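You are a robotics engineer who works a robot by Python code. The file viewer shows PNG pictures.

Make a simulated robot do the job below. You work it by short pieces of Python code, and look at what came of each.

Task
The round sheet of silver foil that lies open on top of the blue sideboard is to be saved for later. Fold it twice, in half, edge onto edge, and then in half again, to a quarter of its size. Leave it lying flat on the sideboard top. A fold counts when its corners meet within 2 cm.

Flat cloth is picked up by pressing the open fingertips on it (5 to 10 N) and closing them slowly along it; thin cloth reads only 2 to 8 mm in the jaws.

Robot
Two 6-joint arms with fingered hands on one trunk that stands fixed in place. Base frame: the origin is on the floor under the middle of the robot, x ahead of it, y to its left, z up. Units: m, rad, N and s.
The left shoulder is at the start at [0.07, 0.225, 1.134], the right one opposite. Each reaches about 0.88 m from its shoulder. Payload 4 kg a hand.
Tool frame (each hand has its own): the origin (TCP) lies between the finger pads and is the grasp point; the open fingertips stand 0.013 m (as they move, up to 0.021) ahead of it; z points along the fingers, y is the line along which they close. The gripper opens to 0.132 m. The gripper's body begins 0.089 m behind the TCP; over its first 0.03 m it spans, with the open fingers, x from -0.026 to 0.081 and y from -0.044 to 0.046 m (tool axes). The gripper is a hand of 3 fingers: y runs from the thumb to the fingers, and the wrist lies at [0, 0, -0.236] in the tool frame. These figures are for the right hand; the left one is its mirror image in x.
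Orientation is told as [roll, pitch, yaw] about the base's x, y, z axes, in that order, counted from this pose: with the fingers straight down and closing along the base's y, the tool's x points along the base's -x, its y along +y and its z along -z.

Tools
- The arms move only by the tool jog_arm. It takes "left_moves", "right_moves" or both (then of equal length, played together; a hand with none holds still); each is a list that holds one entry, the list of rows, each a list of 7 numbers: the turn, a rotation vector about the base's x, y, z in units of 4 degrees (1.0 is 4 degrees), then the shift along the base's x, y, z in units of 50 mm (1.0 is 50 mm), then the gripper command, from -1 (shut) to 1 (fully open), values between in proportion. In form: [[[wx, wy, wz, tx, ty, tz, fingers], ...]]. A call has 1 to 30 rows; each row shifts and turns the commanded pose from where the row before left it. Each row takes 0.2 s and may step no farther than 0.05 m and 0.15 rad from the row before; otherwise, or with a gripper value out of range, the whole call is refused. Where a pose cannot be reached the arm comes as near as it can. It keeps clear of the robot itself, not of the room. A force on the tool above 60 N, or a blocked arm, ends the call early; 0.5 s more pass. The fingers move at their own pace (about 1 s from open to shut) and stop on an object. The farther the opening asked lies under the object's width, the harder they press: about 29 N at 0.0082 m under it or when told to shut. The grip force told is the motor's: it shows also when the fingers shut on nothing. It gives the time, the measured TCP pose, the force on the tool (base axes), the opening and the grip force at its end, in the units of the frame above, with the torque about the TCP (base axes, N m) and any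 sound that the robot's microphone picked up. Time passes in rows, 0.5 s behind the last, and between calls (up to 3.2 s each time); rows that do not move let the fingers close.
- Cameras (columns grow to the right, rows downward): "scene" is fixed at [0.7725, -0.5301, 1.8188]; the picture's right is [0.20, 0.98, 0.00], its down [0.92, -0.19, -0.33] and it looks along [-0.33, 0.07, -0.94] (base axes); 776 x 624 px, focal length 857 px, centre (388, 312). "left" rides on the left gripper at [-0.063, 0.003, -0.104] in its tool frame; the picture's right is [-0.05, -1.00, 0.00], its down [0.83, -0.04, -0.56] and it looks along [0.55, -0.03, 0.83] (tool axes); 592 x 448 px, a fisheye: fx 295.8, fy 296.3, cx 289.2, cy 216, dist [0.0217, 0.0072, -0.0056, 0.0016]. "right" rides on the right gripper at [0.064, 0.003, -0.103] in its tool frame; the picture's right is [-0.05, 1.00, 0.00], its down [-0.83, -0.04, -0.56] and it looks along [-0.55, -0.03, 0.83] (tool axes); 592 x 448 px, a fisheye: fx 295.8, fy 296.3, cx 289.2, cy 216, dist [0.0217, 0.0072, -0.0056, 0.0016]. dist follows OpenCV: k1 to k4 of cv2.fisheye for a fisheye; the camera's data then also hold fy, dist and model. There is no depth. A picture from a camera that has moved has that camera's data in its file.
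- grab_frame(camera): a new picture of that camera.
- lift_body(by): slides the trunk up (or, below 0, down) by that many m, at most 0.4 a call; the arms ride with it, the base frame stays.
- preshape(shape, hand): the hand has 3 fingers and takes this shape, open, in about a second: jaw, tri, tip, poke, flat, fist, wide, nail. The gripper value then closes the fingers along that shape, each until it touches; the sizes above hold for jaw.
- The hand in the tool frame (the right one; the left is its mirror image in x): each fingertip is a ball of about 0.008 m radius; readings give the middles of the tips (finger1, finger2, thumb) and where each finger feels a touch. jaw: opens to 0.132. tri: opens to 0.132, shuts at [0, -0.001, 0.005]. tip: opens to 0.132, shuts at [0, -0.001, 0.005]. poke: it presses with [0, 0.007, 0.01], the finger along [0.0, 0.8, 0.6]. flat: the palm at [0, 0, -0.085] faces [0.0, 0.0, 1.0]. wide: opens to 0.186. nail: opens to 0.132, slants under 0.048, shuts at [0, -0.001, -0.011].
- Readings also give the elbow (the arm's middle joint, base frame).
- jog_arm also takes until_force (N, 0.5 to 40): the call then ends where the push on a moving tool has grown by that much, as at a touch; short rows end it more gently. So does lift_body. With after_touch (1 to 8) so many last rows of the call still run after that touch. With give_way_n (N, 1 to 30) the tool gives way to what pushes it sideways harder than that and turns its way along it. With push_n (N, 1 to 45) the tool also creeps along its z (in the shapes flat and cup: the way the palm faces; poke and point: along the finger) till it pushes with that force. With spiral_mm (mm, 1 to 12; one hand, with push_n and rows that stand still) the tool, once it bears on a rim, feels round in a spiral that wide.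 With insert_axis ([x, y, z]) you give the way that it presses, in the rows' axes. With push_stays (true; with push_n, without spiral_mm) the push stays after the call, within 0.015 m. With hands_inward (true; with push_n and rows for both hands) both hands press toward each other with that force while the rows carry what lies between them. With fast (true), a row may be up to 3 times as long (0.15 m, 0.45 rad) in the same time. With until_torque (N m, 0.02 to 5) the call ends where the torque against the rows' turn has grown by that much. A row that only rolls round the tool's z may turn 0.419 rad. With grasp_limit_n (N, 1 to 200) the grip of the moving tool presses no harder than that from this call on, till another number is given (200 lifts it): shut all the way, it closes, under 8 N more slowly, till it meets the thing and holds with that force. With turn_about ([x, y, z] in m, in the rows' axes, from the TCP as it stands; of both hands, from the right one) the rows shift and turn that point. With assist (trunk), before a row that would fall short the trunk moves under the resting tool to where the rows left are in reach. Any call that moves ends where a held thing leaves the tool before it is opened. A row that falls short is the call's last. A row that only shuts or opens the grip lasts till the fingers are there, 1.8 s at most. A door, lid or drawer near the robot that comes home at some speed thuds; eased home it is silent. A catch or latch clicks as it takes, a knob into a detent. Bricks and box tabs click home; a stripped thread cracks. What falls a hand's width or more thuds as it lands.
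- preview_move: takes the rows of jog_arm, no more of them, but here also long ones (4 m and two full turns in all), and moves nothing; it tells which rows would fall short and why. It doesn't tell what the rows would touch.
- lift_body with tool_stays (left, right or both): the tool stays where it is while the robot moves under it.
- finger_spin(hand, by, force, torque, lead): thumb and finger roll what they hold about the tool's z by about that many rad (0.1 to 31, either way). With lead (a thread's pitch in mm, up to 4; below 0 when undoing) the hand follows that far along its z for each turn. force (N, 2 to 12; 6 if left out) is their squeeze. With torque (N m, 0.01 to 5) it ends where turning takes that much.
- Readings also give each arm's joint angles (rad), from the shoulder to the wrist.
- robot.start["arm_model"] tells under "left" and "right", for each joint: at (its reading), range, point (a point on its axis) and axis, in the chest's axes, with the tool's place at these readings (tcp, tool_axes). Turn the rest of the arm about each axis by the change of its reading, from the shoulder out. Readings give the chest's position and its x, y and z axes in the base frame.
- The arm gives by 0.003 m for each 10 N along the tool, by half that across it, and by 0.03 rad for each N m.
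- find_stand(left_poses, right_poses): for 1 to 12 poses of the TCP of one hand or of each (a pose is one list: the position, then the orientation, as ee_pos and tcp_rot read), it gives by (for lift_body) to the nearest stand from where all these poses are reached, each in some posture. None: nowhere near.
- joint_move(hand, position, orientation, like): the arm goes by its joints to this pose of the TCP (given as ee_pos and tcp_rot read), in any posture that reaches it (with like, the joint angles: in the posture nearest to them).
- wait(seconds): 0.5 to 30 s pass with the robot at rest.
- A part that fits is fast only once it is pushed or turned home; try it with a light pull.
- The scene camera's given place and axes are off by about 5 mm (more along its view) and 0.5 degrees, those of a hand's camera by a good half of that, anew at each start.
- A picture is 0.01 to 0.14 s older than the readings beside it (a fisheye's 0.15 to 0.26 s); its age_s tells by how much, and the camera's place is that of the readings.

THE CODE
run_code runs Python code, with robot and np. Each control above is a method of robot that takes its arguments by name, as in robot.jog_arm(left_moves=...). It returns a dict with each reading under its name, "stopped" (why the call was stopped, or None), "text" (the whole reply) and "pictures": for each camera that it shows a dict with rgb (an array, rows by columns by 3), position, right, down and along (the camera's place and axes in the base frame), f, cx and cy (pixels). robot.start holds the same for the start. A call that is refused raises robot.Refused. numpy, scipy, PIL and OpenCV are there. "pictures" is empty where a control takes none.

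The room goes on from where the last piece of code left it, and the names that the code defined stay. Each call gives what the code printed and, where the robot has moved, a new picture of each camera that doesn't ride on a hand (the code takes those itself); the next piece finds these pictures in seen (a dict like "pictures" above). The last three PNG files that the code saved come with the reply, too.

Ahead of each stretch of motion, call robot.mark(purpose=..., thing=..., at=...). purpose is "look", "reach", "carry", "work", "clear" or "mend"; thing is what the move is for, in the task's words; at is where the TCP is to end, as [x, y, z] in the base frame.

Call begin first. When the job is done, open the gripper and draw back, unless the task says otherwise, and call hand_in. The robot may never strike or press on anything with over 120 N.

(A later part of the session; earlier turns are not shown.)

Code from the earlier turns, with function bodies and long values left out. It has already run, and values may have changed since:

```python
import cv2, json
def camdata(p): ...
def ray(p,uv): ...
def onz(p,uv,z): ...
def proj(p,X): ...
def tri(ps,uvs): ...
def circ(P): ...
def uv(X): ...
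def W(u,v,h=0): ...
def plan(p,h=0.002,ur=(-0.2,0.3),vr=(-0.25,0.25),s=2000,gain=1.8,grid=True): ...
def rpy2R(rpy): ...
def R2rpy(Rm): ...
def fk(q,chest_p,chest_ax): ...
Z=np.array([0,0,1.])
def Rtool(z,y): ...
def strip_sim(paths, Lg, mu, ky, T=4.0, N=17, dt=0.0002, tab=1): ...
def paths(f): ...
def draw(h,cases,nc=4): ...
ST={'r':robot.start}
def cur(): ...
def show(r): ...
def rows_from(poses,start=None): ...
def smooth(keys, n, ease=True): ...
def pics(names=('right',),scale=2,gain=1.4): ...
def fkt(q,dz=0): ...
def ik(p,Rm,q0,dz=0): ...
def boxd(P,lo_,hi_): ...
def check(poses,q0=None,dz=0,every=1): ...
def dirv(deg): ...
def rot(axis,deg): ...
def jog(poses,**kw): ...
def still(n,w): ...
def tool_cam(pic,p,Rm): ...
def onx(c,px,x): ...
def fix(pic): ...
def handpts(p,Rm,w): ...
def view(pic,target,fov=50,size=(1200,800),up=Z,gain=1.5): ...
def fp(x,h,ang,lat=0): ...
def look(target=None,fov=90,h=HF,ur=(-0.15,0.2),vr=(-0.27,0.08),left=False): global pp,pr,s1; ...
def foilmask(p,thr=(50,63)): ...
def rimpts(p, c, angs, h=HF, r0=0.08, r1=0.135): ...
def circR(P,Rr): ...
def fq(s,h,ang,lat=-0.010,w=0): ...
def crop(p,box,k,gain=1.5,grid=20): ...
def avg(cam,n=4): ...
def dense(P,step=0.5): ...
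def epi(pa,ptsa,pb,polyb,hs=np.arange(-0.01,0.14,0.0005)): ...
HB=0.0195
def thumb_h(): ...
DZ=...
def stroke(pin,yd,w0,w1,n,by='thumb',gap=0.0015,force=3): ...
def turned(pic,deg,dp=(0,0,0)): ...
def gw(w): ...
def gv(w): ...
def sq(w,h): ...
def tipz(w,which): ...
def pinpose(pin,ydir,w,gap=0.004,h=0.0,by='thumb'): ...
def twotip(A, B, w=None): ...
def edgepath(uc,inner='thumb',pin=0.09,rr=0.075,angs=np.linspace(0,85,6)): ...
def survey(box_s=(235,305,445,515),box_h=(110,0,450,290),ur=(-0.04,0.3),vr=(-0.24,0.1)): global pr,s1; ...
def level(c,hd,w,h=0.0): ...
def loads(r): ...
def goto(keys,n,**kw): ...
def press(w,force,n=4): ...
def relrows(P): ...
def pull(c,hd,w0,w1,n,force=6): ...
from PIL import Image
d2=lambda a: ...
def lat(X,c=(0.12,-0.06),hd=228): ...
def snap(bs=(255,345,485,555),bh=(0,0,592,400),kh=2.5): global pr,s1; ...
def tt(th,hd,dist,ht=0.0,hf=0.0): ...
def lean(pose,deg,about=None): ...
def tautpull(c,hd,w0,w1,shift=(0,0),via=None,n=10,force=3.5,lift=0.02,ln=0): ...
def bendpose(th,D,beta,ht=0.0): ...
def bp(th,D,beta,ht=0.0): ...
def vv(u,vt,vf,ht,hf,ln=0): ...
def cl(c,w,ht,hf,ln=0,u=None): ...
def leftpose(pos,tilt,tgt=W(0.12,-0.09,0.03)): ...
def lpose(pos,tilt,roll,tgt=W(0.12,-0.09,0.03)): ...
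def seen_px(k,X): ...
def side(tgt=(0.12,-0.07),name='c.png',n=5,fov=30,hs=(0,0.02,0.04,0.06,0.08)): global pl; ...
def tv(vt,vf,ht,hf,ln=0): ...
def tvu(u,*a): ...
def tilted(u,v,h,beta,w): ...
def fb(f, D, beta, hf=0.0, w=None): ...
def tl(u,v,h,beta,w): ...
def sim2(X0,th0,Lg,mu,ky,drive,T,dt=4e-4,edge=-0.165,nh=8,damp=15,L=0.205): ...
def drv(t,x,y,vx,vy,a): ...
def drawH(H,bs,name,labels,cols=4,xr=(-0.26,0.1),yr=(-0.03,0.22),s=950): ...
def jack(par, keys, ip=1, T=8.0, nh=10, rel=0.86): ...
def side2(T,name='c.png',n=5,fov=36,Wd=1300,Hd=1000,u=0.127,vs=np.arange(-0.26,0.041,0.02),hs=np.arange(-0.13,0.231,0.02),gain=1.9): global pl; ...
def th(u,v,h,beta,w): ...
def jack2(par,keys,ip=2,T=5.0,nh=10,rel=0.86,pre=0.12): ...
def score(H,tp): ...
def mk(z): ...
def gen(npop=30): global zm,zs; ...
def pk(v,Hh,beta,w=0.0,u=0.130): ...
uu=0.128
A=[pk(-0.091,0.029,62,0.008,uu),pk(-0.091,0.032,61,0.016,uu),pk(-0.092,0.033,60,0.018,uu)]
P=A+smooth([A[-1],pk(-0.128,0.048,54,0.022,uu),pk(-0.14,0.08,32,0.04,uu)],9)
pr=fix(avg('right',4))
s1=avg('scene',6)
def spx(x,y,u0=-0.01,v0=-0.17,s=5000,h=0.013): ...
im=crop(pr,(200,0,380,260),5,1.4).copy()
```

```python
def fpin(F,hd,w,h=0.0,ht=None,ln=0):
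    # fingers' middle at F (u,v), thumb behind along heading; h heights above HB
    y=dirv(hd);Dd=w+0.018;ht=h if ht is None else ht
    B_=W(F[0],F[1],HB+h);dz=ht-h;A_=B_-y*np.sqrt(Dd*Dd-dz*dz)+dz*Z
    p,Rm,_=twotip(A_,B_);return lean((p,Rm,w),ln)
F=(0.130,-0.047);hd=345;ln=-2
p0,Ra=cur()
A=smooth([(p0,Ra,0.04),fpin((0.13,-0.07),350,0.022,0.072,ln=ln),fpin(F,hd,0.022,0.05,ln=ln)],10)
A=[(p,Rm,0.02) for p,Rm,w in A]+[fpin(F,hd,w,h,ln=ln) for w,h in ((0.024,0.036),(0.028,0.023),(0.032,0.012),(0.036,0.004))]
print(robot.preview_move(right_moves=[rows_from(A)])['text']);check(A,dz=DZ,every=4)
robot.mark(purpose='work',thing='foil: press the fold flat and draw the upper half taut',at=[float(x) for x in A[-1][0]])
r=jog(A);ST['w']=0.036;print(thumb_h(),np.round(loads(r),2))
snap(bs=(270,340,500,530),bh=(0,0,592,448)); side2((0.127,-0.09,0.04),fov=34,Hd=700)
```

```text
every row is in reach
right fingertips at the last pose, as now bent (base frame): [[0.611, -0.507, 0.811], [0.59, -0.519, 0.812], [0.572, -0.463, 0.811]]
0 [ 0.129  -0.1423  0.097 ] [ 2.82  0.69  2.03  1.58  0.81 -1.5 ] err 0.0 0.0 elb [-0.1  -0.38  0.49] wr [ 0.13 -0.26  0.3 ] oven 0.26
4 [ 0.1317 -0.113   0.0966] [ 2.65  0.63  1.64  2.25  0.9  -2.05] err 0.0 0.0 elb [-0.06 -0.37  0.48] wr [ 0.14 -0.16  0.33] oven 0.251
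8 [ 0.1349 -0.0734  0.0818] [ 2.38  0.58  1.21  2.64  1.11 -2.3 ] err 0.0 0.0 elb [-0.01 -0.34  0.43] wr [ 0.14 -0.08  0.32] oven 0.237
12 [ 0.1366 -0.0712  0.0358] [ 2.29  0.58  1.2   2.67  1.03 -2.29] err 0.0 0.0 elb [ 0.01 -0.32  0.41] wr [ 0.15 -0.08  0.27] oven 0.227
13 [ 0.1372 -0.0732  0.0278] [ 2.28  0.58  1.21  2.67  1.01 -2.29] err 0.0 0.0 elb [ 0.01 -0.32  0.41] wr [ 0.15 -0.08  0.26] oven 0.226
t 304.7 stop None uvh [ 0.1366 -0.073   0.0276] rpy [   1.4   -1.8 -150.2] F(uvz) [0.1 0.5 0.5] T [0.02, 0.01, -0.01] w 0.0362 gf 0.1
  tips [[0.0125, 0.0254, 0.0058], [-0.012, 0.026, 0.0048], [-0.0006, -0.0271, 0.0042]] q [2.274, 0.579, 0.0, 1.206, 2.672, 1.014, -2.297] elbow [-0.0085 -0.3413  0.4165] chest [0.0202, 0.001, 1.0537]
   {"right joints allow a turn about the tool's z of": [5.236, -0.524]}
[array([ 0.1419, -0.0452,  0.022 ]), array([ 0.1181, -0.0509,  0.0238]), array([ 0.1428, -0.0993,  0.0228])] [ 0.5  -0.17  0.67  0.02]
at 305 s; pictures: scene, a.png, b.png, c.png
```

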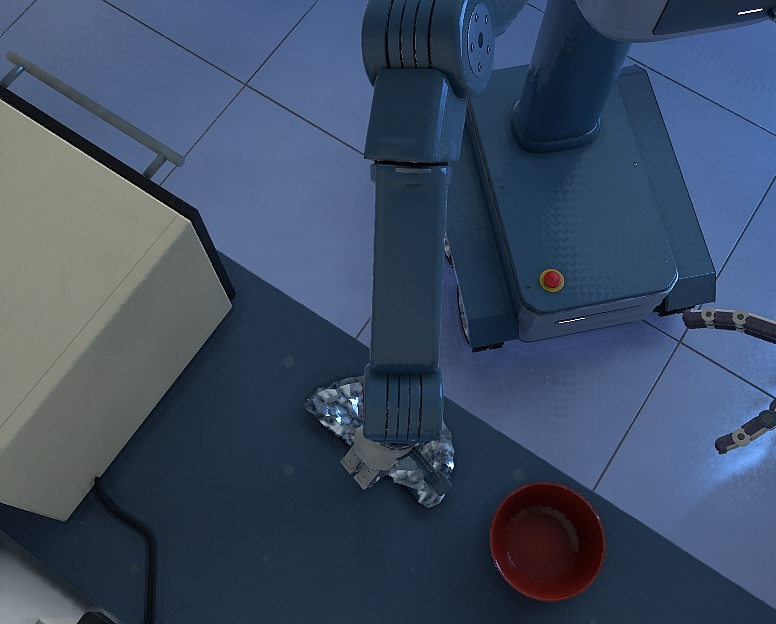

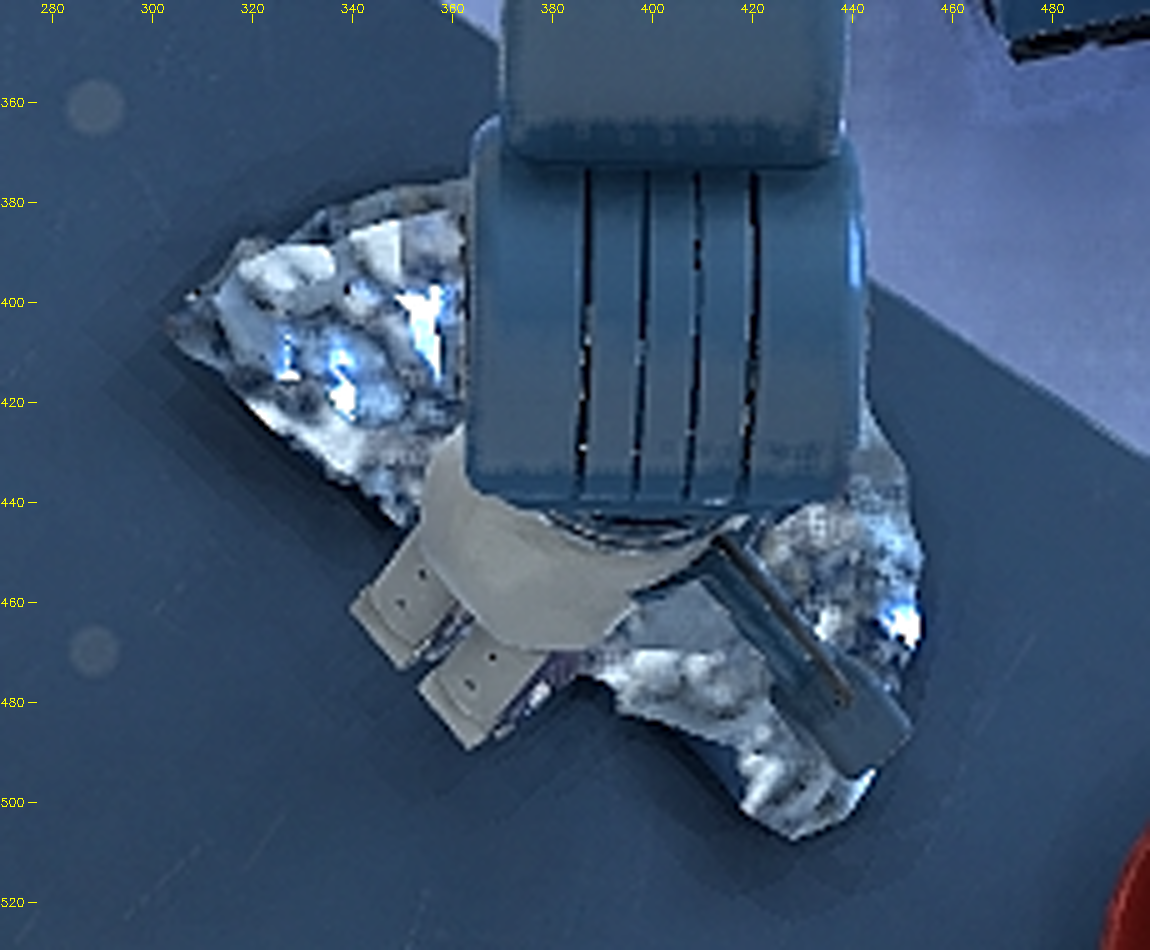

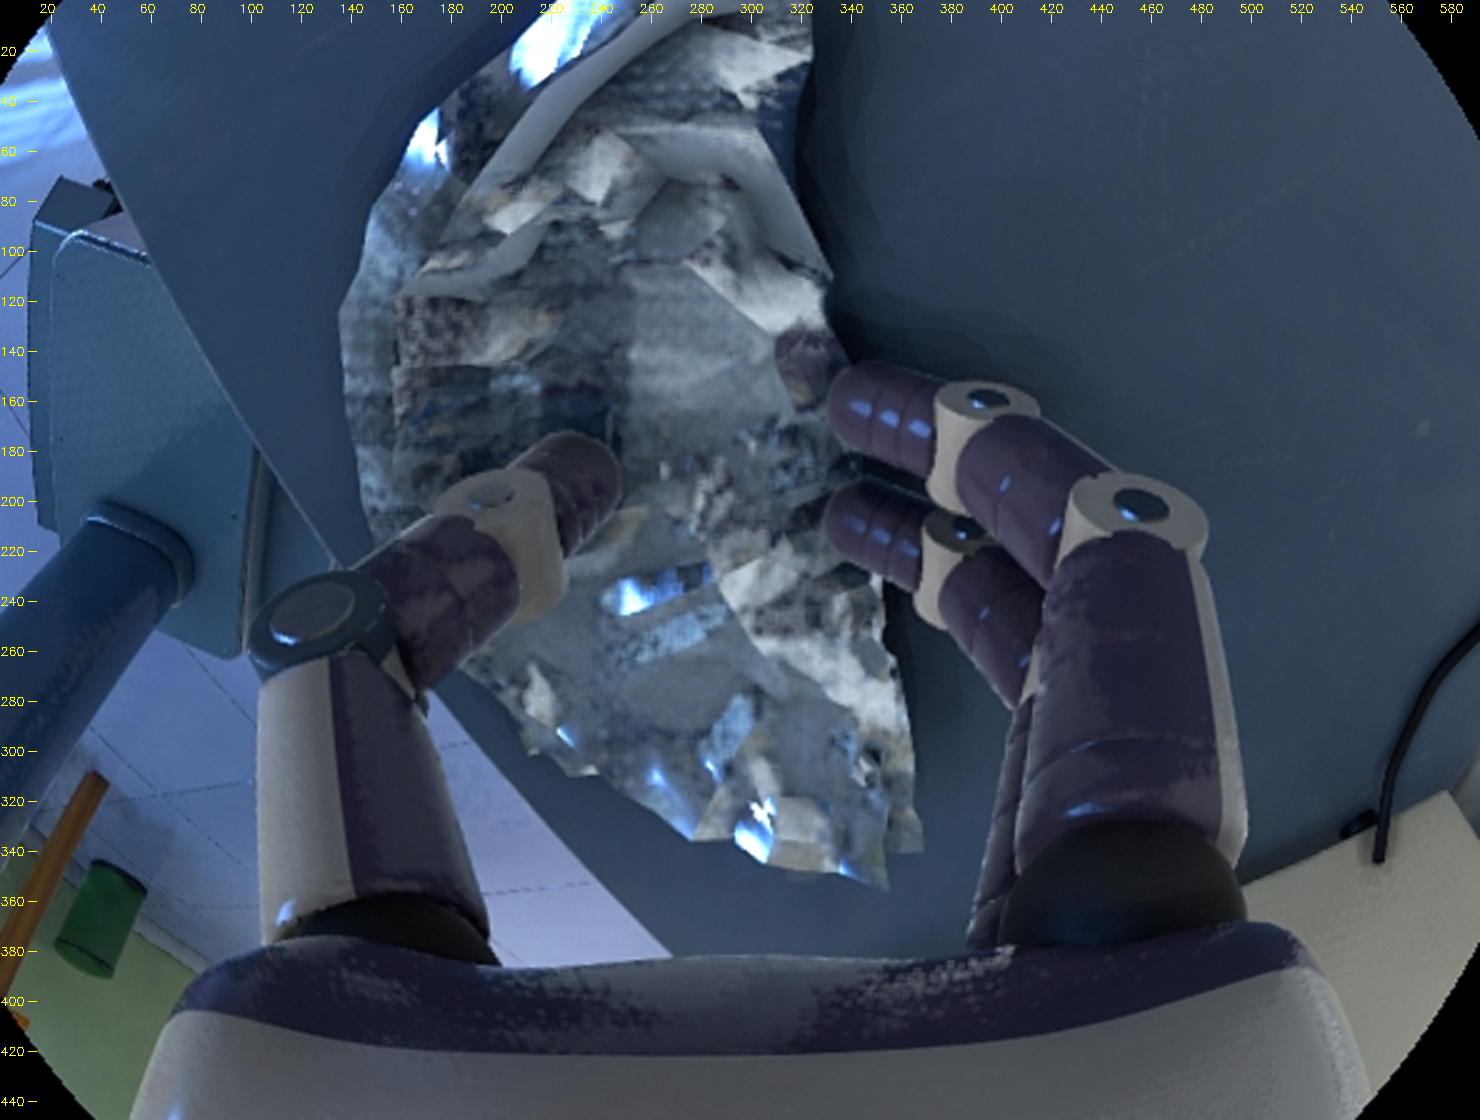

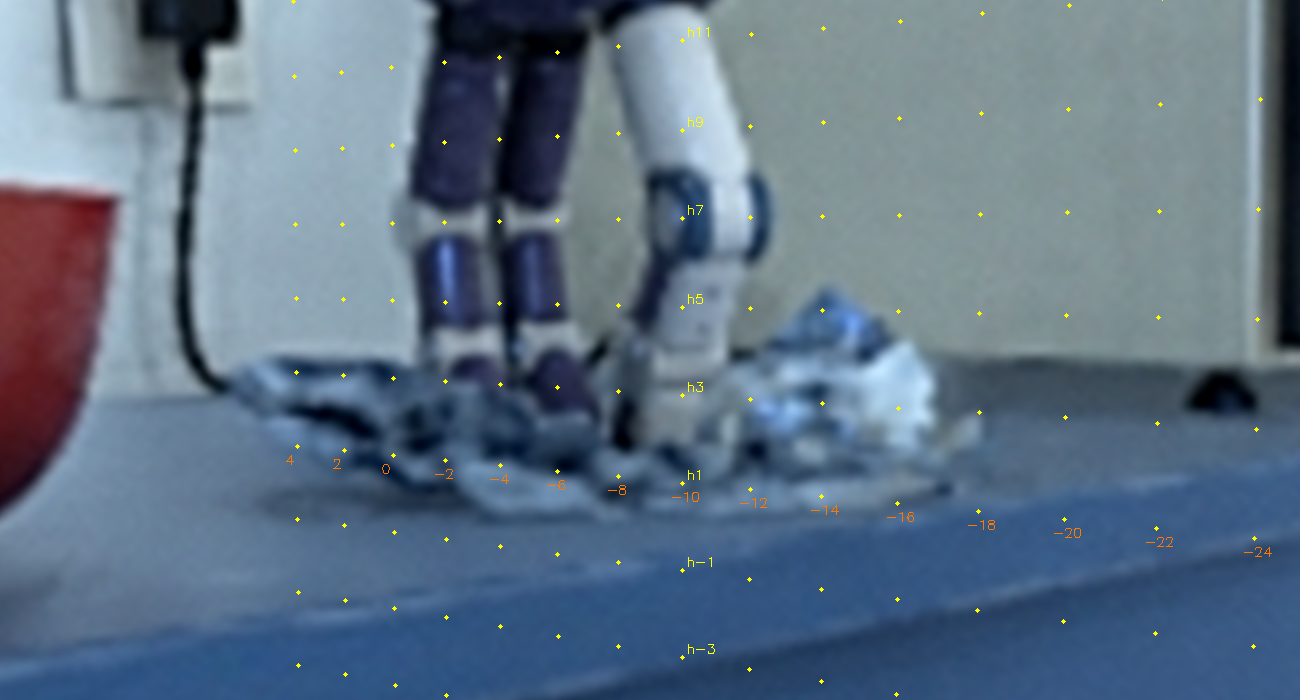

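```python
pr=fix(avg('right',4))
im=plan(pr,0.015,(-0.01,0.26),(-0.17,0.02),5000,1.5).copy()
for b in thumb_h(): cv2.circle(im,(int((b[0]+0.01)*5000),int((b[1]+0.17)*5000)),8,(255,0,0),2)
Image.fromarray(im).save('b.png')
```

```text
at 305 s; pictures: b.png
```

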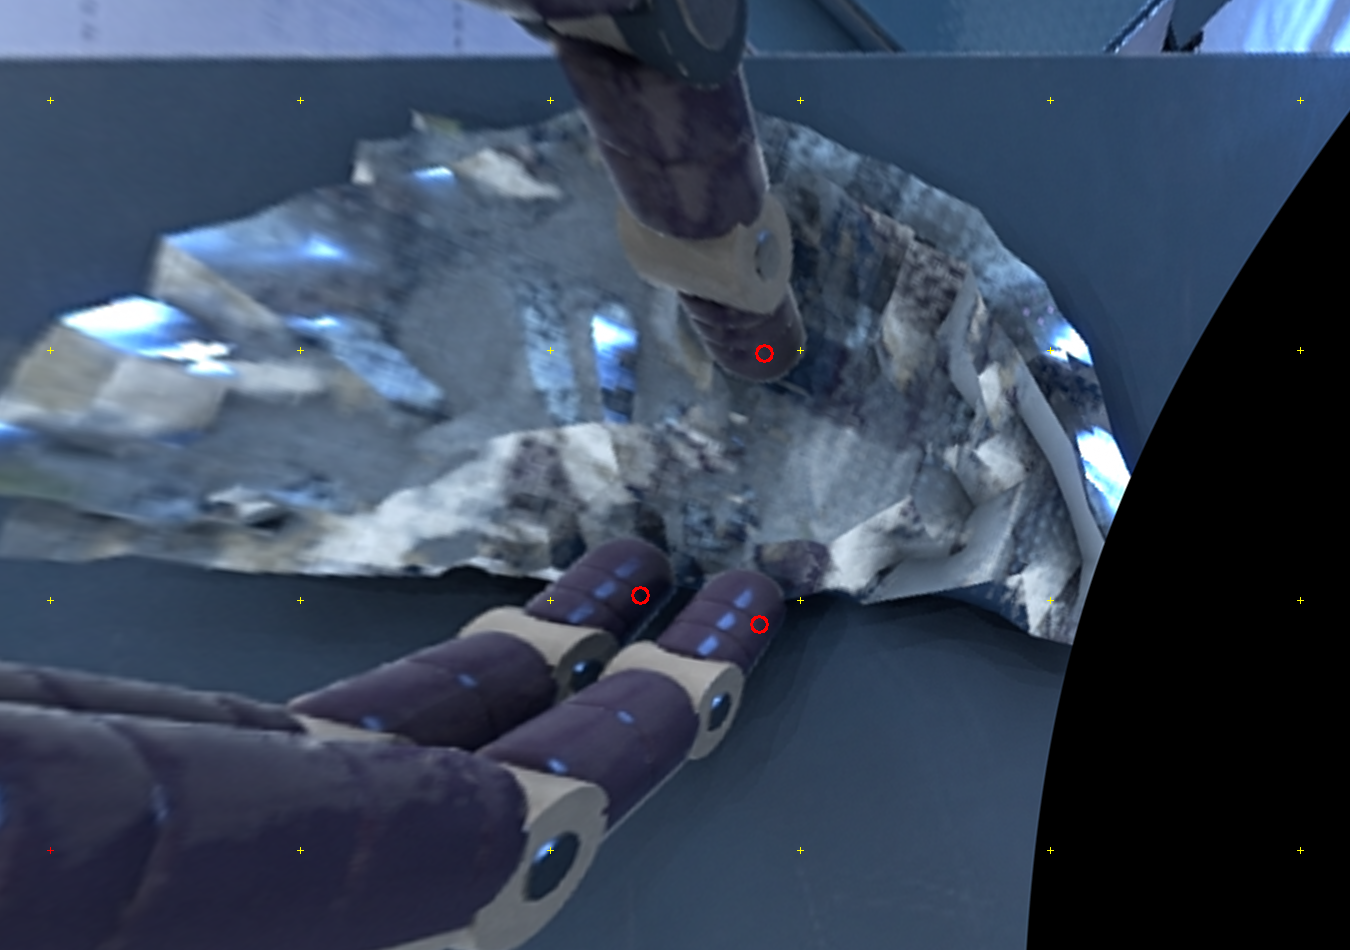

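```python
p0,Ra=cur()
L=lambda c,hd,w,h,ln:lean(level(c,hd,w,h),ln)
K=[(p0+0.025*Z,Ra,0.04),L((0.13,-0.073),310,0.075,0.055,1),L((0.123,-0.070),265,0.112,0.06,4)]
P=smooth([(p0,Ra,0.036)]+K,15)
print(robot.preview_move(right_moves=[rows_from(P)])['text']);check(P,dz=DZ,every=4)
robot.mark(purpose='reach',thing='foil: the two ends of the first crease',at=[float(x) for x in P[-1][0]])
r=jog(P);ST['w']=0.112;print(thumb_h())
snap(bs=(270,340,500,530),bh=(0,0,592,448)); side2((0.127,-0.09,0.04),fov=34,Hd=700)
```

```text
every row is in reach
right fingertips at the last pose, as now bent (base frame): [[0.567, -0.526, 0.867], [0.551, -0.507, 0.867], [0.6, -0.483, 0.868]]
0 [ 0.1366 -0.073   0.0416] [ 2.3   0.58  1.21  2.67  1.04 -2.3 ] err 0.0 0.0 elb [ 0.   -0.33  0.42] wr [ 0.15 -0.08  0.28] oven 0.227
4 [ 0.1338 -0.0732  0.0716] [ 2.37  0.59  1.22  2.65  1.09 -1.98] err 0.0 0.0 elb [-0.01 -0.33  0.43] wr [ 0.14 -0.08  0.31] oven 0.229
8 [ 0.128  -0.0726  0.081 ] [ 2.42  0.62  1.25  2.61  1.07 -1.45] err 0.0 0.0 elb [-0.02 -0.34  0.44] wr [ 0.13 -0.08  0.32] oven 0.223
12 [ 0.1242 -0.071   0.0836] [ 2.44  0.63  1.28  2.57  1.06 -0.99] err 0.0 0.0 elb [-0.03 -0.34  0.44] wr [ 0.13 -0.09  0.32] oven 0.223
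14 [ 0.1231 -0.0703  0.0838] [ 2.45  0.63  1.28  2.56  1.05 -0.85] err 0.0 0.0 elb [-0.03 -0.34  0.44] wr [ 0.13 -0.09  0.32] oven 0.224
t 308.1 stop None uvh [ 0.1244 -0.069   0.0827] rpy [  0.9   3.7 129.6] F(uvz) [-0.4  0.3 -0.1] T [0.02, 0.0, -0.03] w 0.1106 gf 0.0
  tips [[0.0126, 0.064, 0.0054], [-0.0123, 0.0638, 0.0046], [-0.001, -0.065, 0.0041]] q [2.435, 0.623, 0.0, 1.264, 2.569, 1.065, -0.86] elbow [-0.0416 -0.3532  0.4433] chest [0.0204, 0.0012, 1.0537]
   {"right joints allow a turn about the tool's z of": [3.84, -2.094]}
[array([ 0.0595, -0.0618,  0.0791]), array([ 0.0619, -0.0866,  0.0783]), array([ 0.1892, -0.064 ,  0.0776])]
at 308 s; pictures: scene, a.png, b.png, c.png
```

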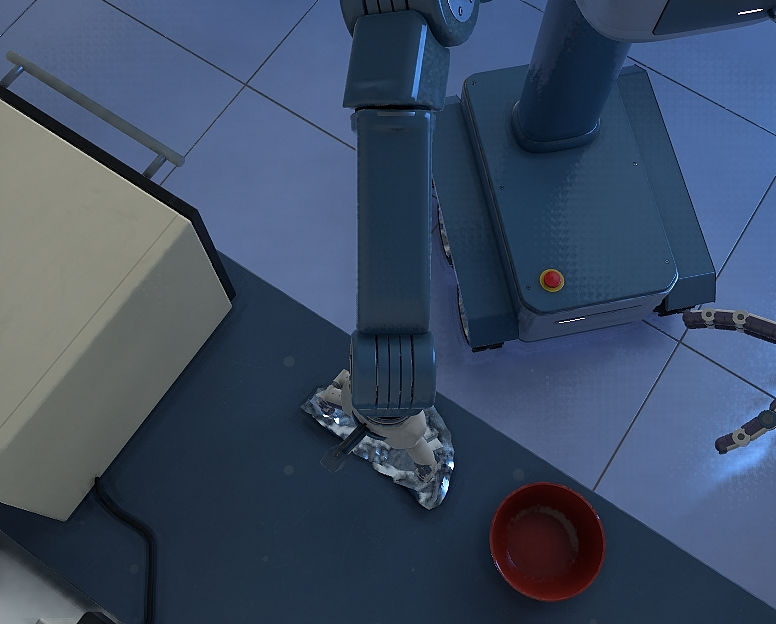

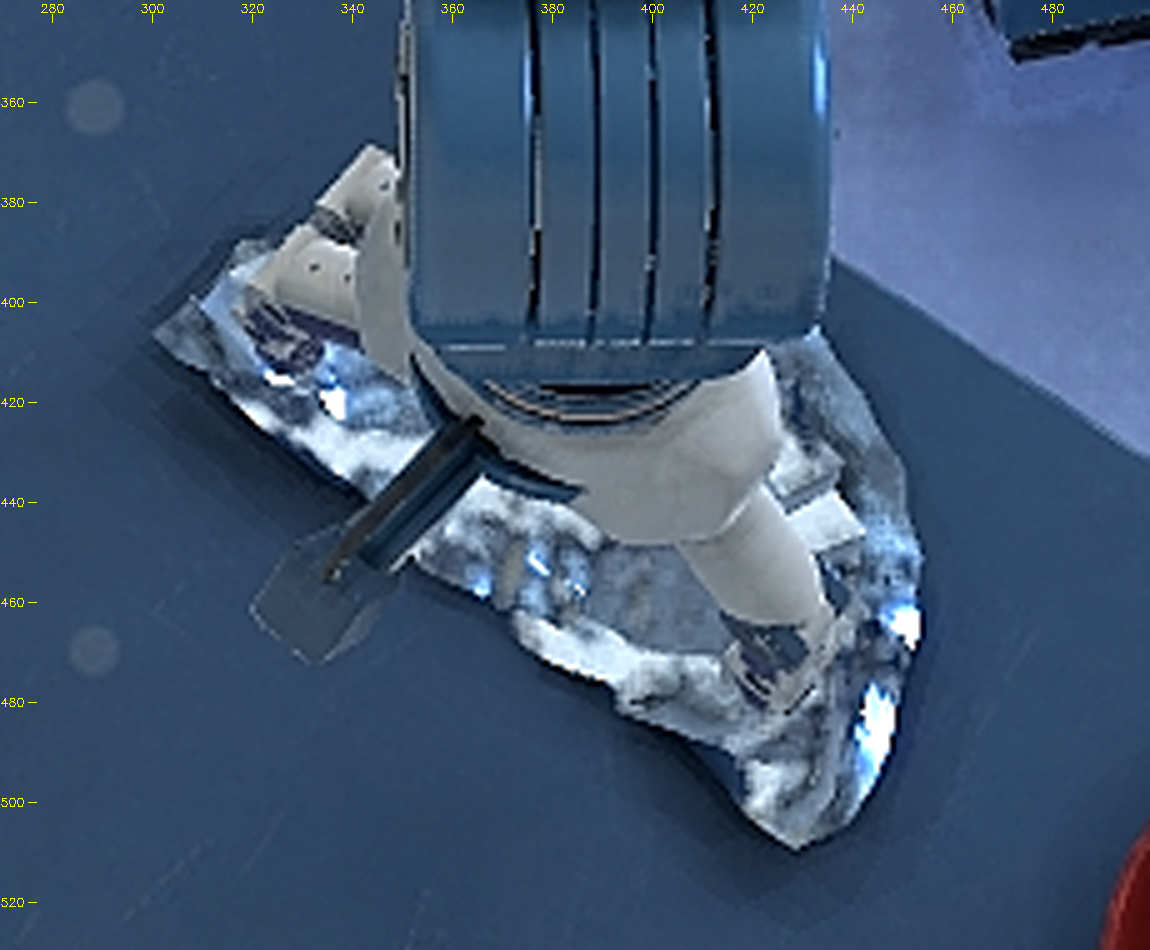

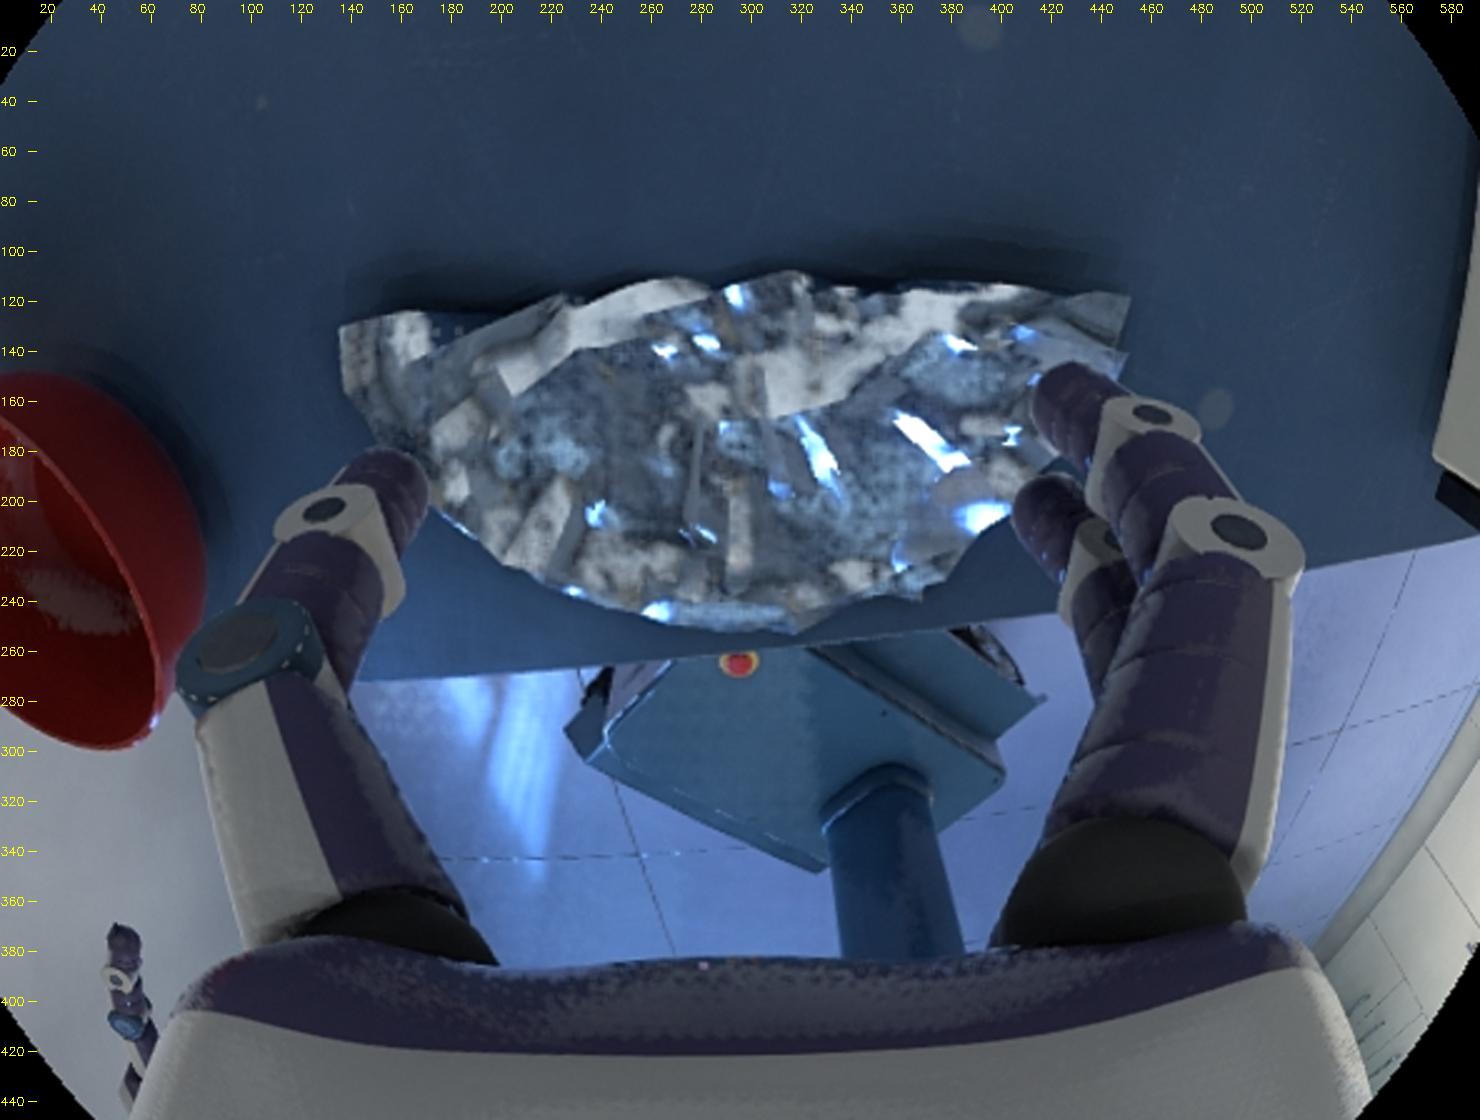

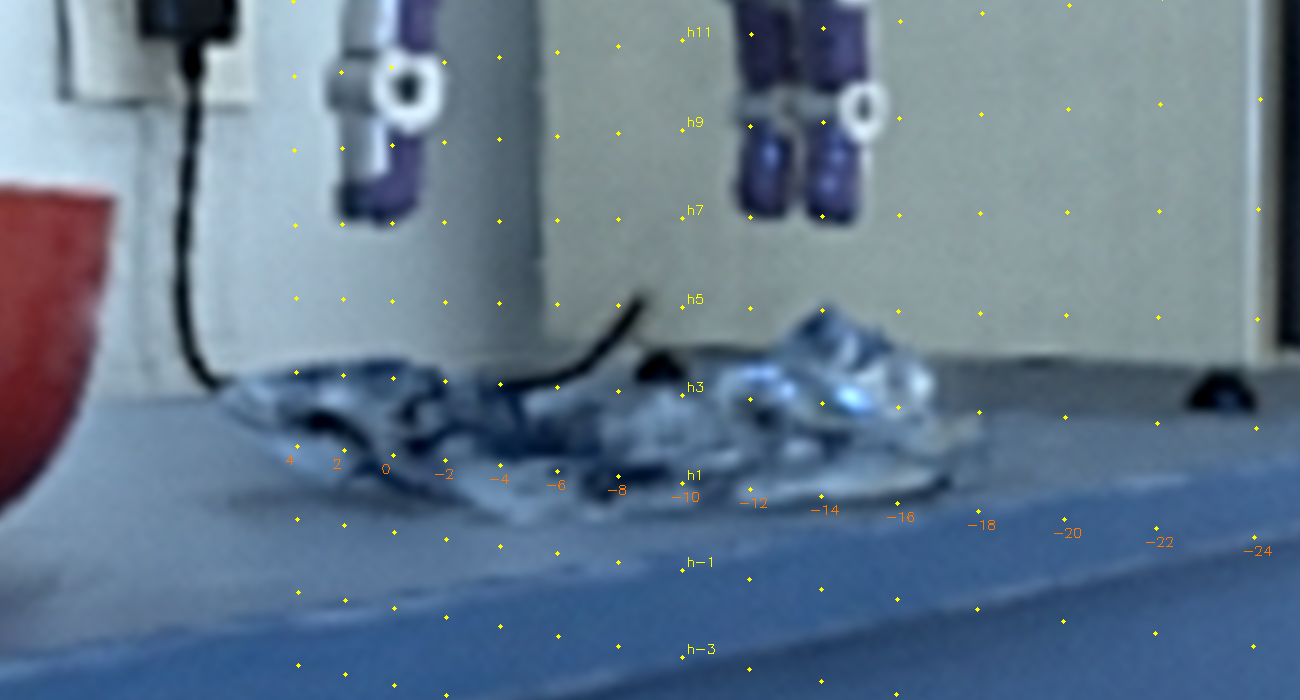

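```python
def pl2(h=0.016,ur=(-0.01,0.26),vr=(-0.17,0.02),s=5000):
    for pic,name in ((s1,'a.png'),(pr,'b.png')):
        im=plan(pic,h,ur,vr,s,1.5).copy()
        for b in thumb_h(): cv2.circle(im,(int((b[0]-ur[0])*s),int((b[1]-vr[0])*s)),8,(255,0,0),2)
        Image.fromarray(im).save(name)
pr=fix(avg('right',4));s1=avg('scene',4);pl2(0.018)
```

```text
at 308 s; pictures: a.png, b.png
```

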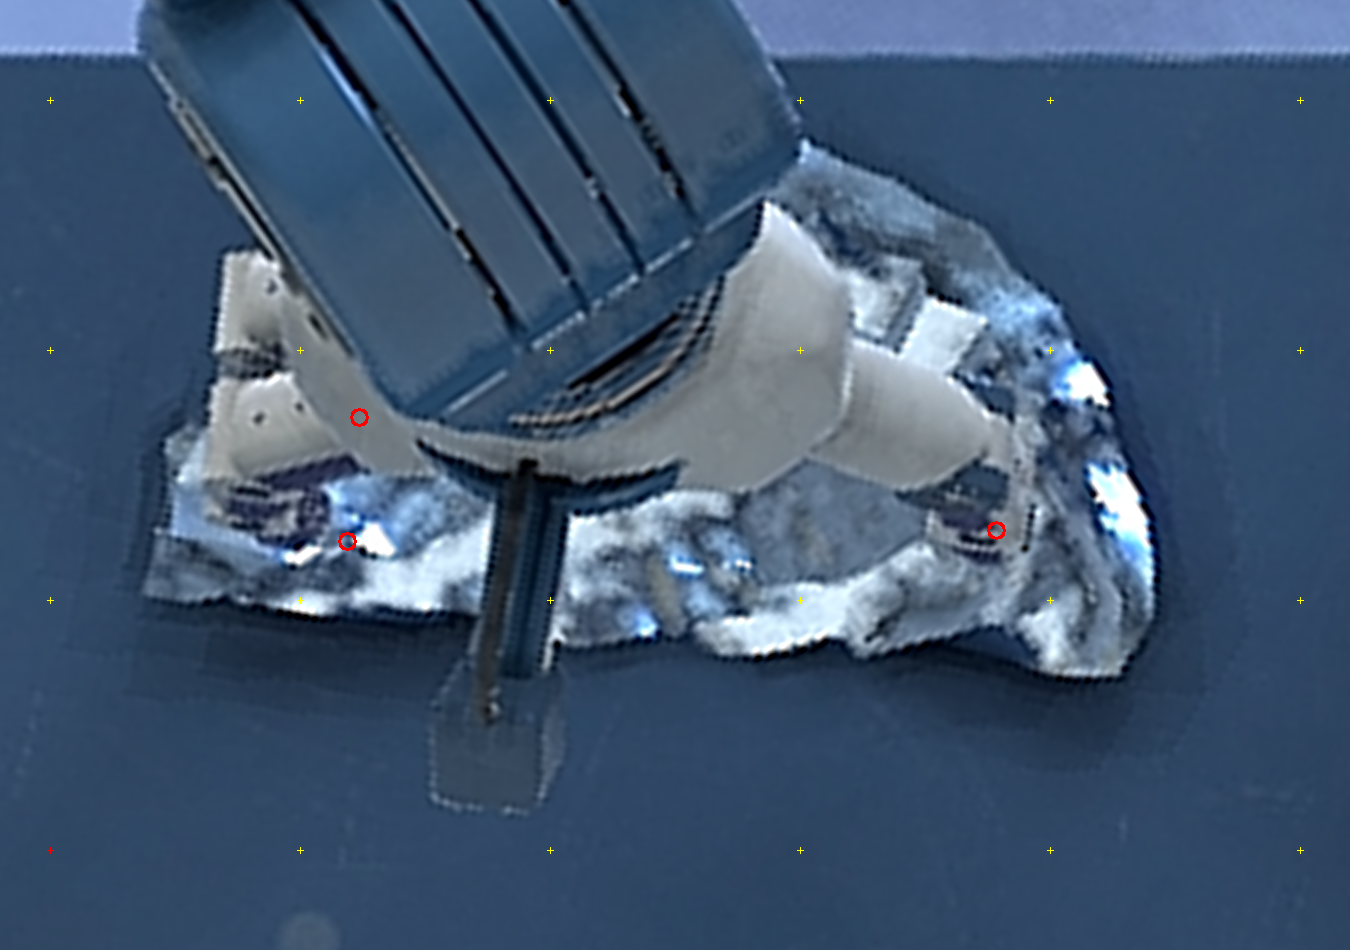

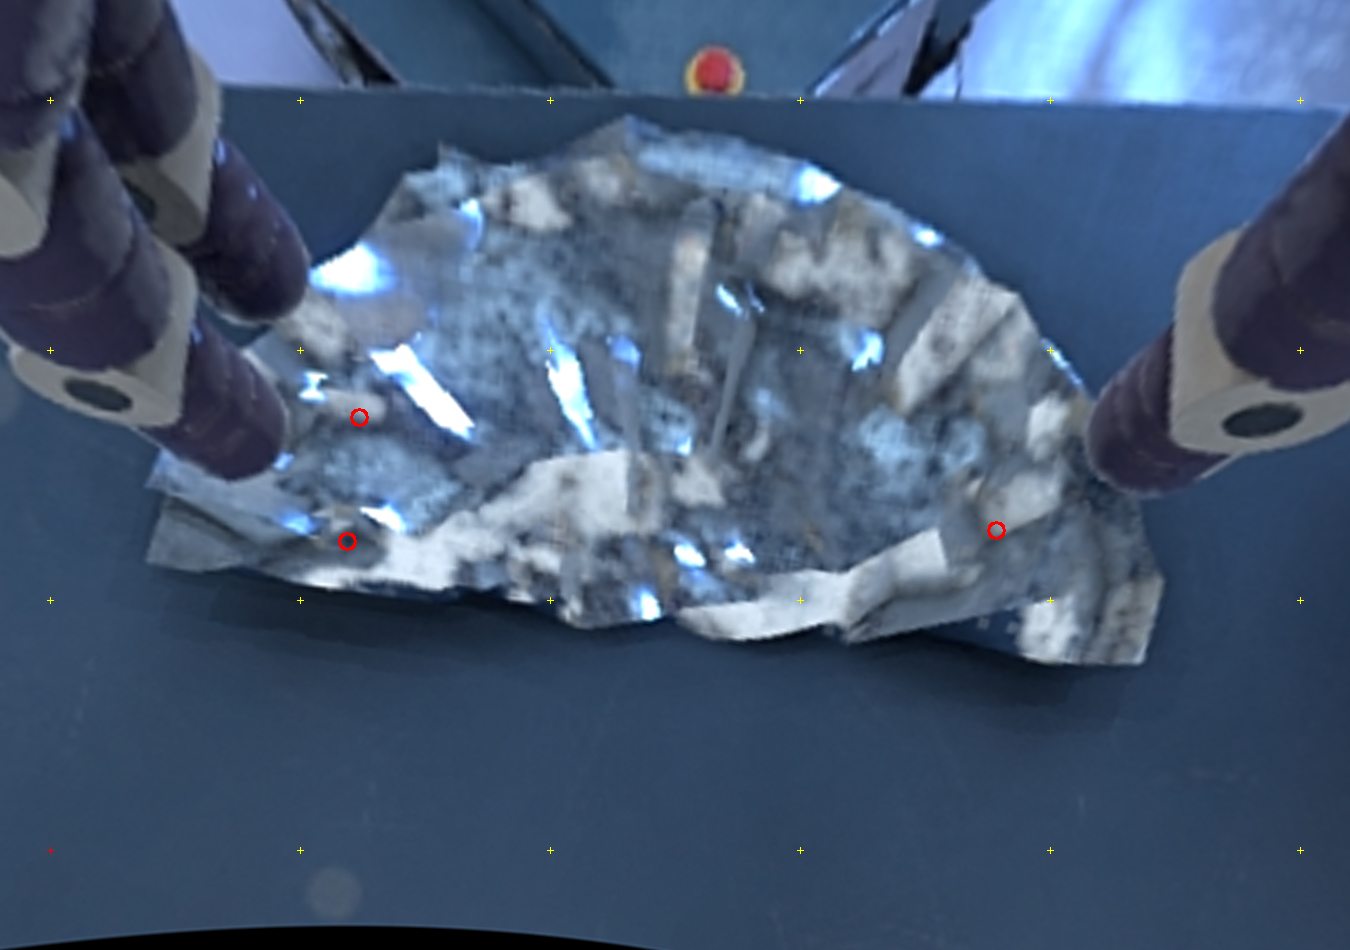

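```python
c=np.array((0.121,-0.0645));hd=263.5;ln=4
p0,Ra=cur()
A=[L(c+(0.002,-0.003),264.5,0.116,0.052,ln),L(c,hd,0.120,0.038,ln),L(c,hd,0.124,0.024,ln),L(c,hd,0.128,0.012,ln),L(c,hd,0.132,0.0035,ln)]
Pp=[L(c,hd,w,0.0035,ln) for w in (0.132,0.136,0.140,0.144,0.148)]
Pl=(Pp[-1][0]+0.02*Z,Pp[-1][1],0.1515)
print(robot.preview_move(right_moves=[rows_from(A+Pp[1:]+[Pl])])['text'])
robot.mark(purpose='work',thing='foil: press the first crease flat and draw it taut',at=[float(x) for x in A[-1][0]])
r=jog(A);print(thumb_h(),np.round(loads(r),2))
r=robot.jog_arm(right_moves=[still(3,0.132)+relrows(Pp)],push_n=3.5);show(r);ST['w']=0.148;print(thumb_h(),np.round(loads(r),2))
snap(bs=(270,340,500,530),bh=(0,0,592,448)); side2((0.127,-0.09,0.04),fov=34,Hd=700);pl2(0.014)
```

```text
every row is in reach
right fingertips at the last pose, as now bent (base frame): [[0.537, -0.554, 0.829], [0.522, -0.536, 0.827], [0.631, -0.465, 0.828]]
t 309.5 stop None uvh [ 0.1186 -0.067   0.0262] rpy [  0.4   4.  128.3] F(uvz) [ 0.2 -0.9  0.5] T [0.03, 0.03, 0.0] w 0.1313 gf 0.1
  tips [[0.011, 0.074, 0.0046], [-0.0125, 0.074, 0.0053], [0.0003, -0.076, 0.004]] q [2.335, 0.649, 0.0, 1.285, 2.566, 0.939, -0.841] elbow [-0.0382 -0.3401  0.4226] chest [0.0203, 0.0012, 1.0537]
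   {"right joints allow a turn about the tool's z of": [3.84, -2.094]}
[array([ 0.0438, -0.0639,  0.0229]), array([ 0.0464, -0.0871,  0.0206]), array([ 0.1941, -0.0581,  0.0217])] [ 0.5   0.28  0.22 -0.  ]
t 311.4 stop None uvh [ 0.1191 -0.0663  0.0193] rpy [  0.3   3.9 128.1] F(uvz) [-0.6  1.1  1.6] T [0.01, 0.0, -0.02] w 0.147 gf 0.1
  tips [[0.0123, 0.0825, 0.0006], [-0.0125, 0.083, -0.0002], [0.0001, -0.0825, -0.0011]] q [2.321, 0.648, 0.0, 1.283, 2.573, 0.925, -0.84] elbow [-0.0358 -0.3376  0.4165] chest [0.02, 0.0012, 1.0537]
   {"right joints allow a turn about the tool's z of": [3.84, -2.094]}
[array([ 0.0357, -0.0635,  0.02  ]), array([ 0.038 , -0.0882,  0.0191]), array([ 0.201 , -0.0568,  0.0199])] [1.6  0.77 0.83 0.  ]
at 311 s; pictures: scene, c.png, a.png, b.png
```

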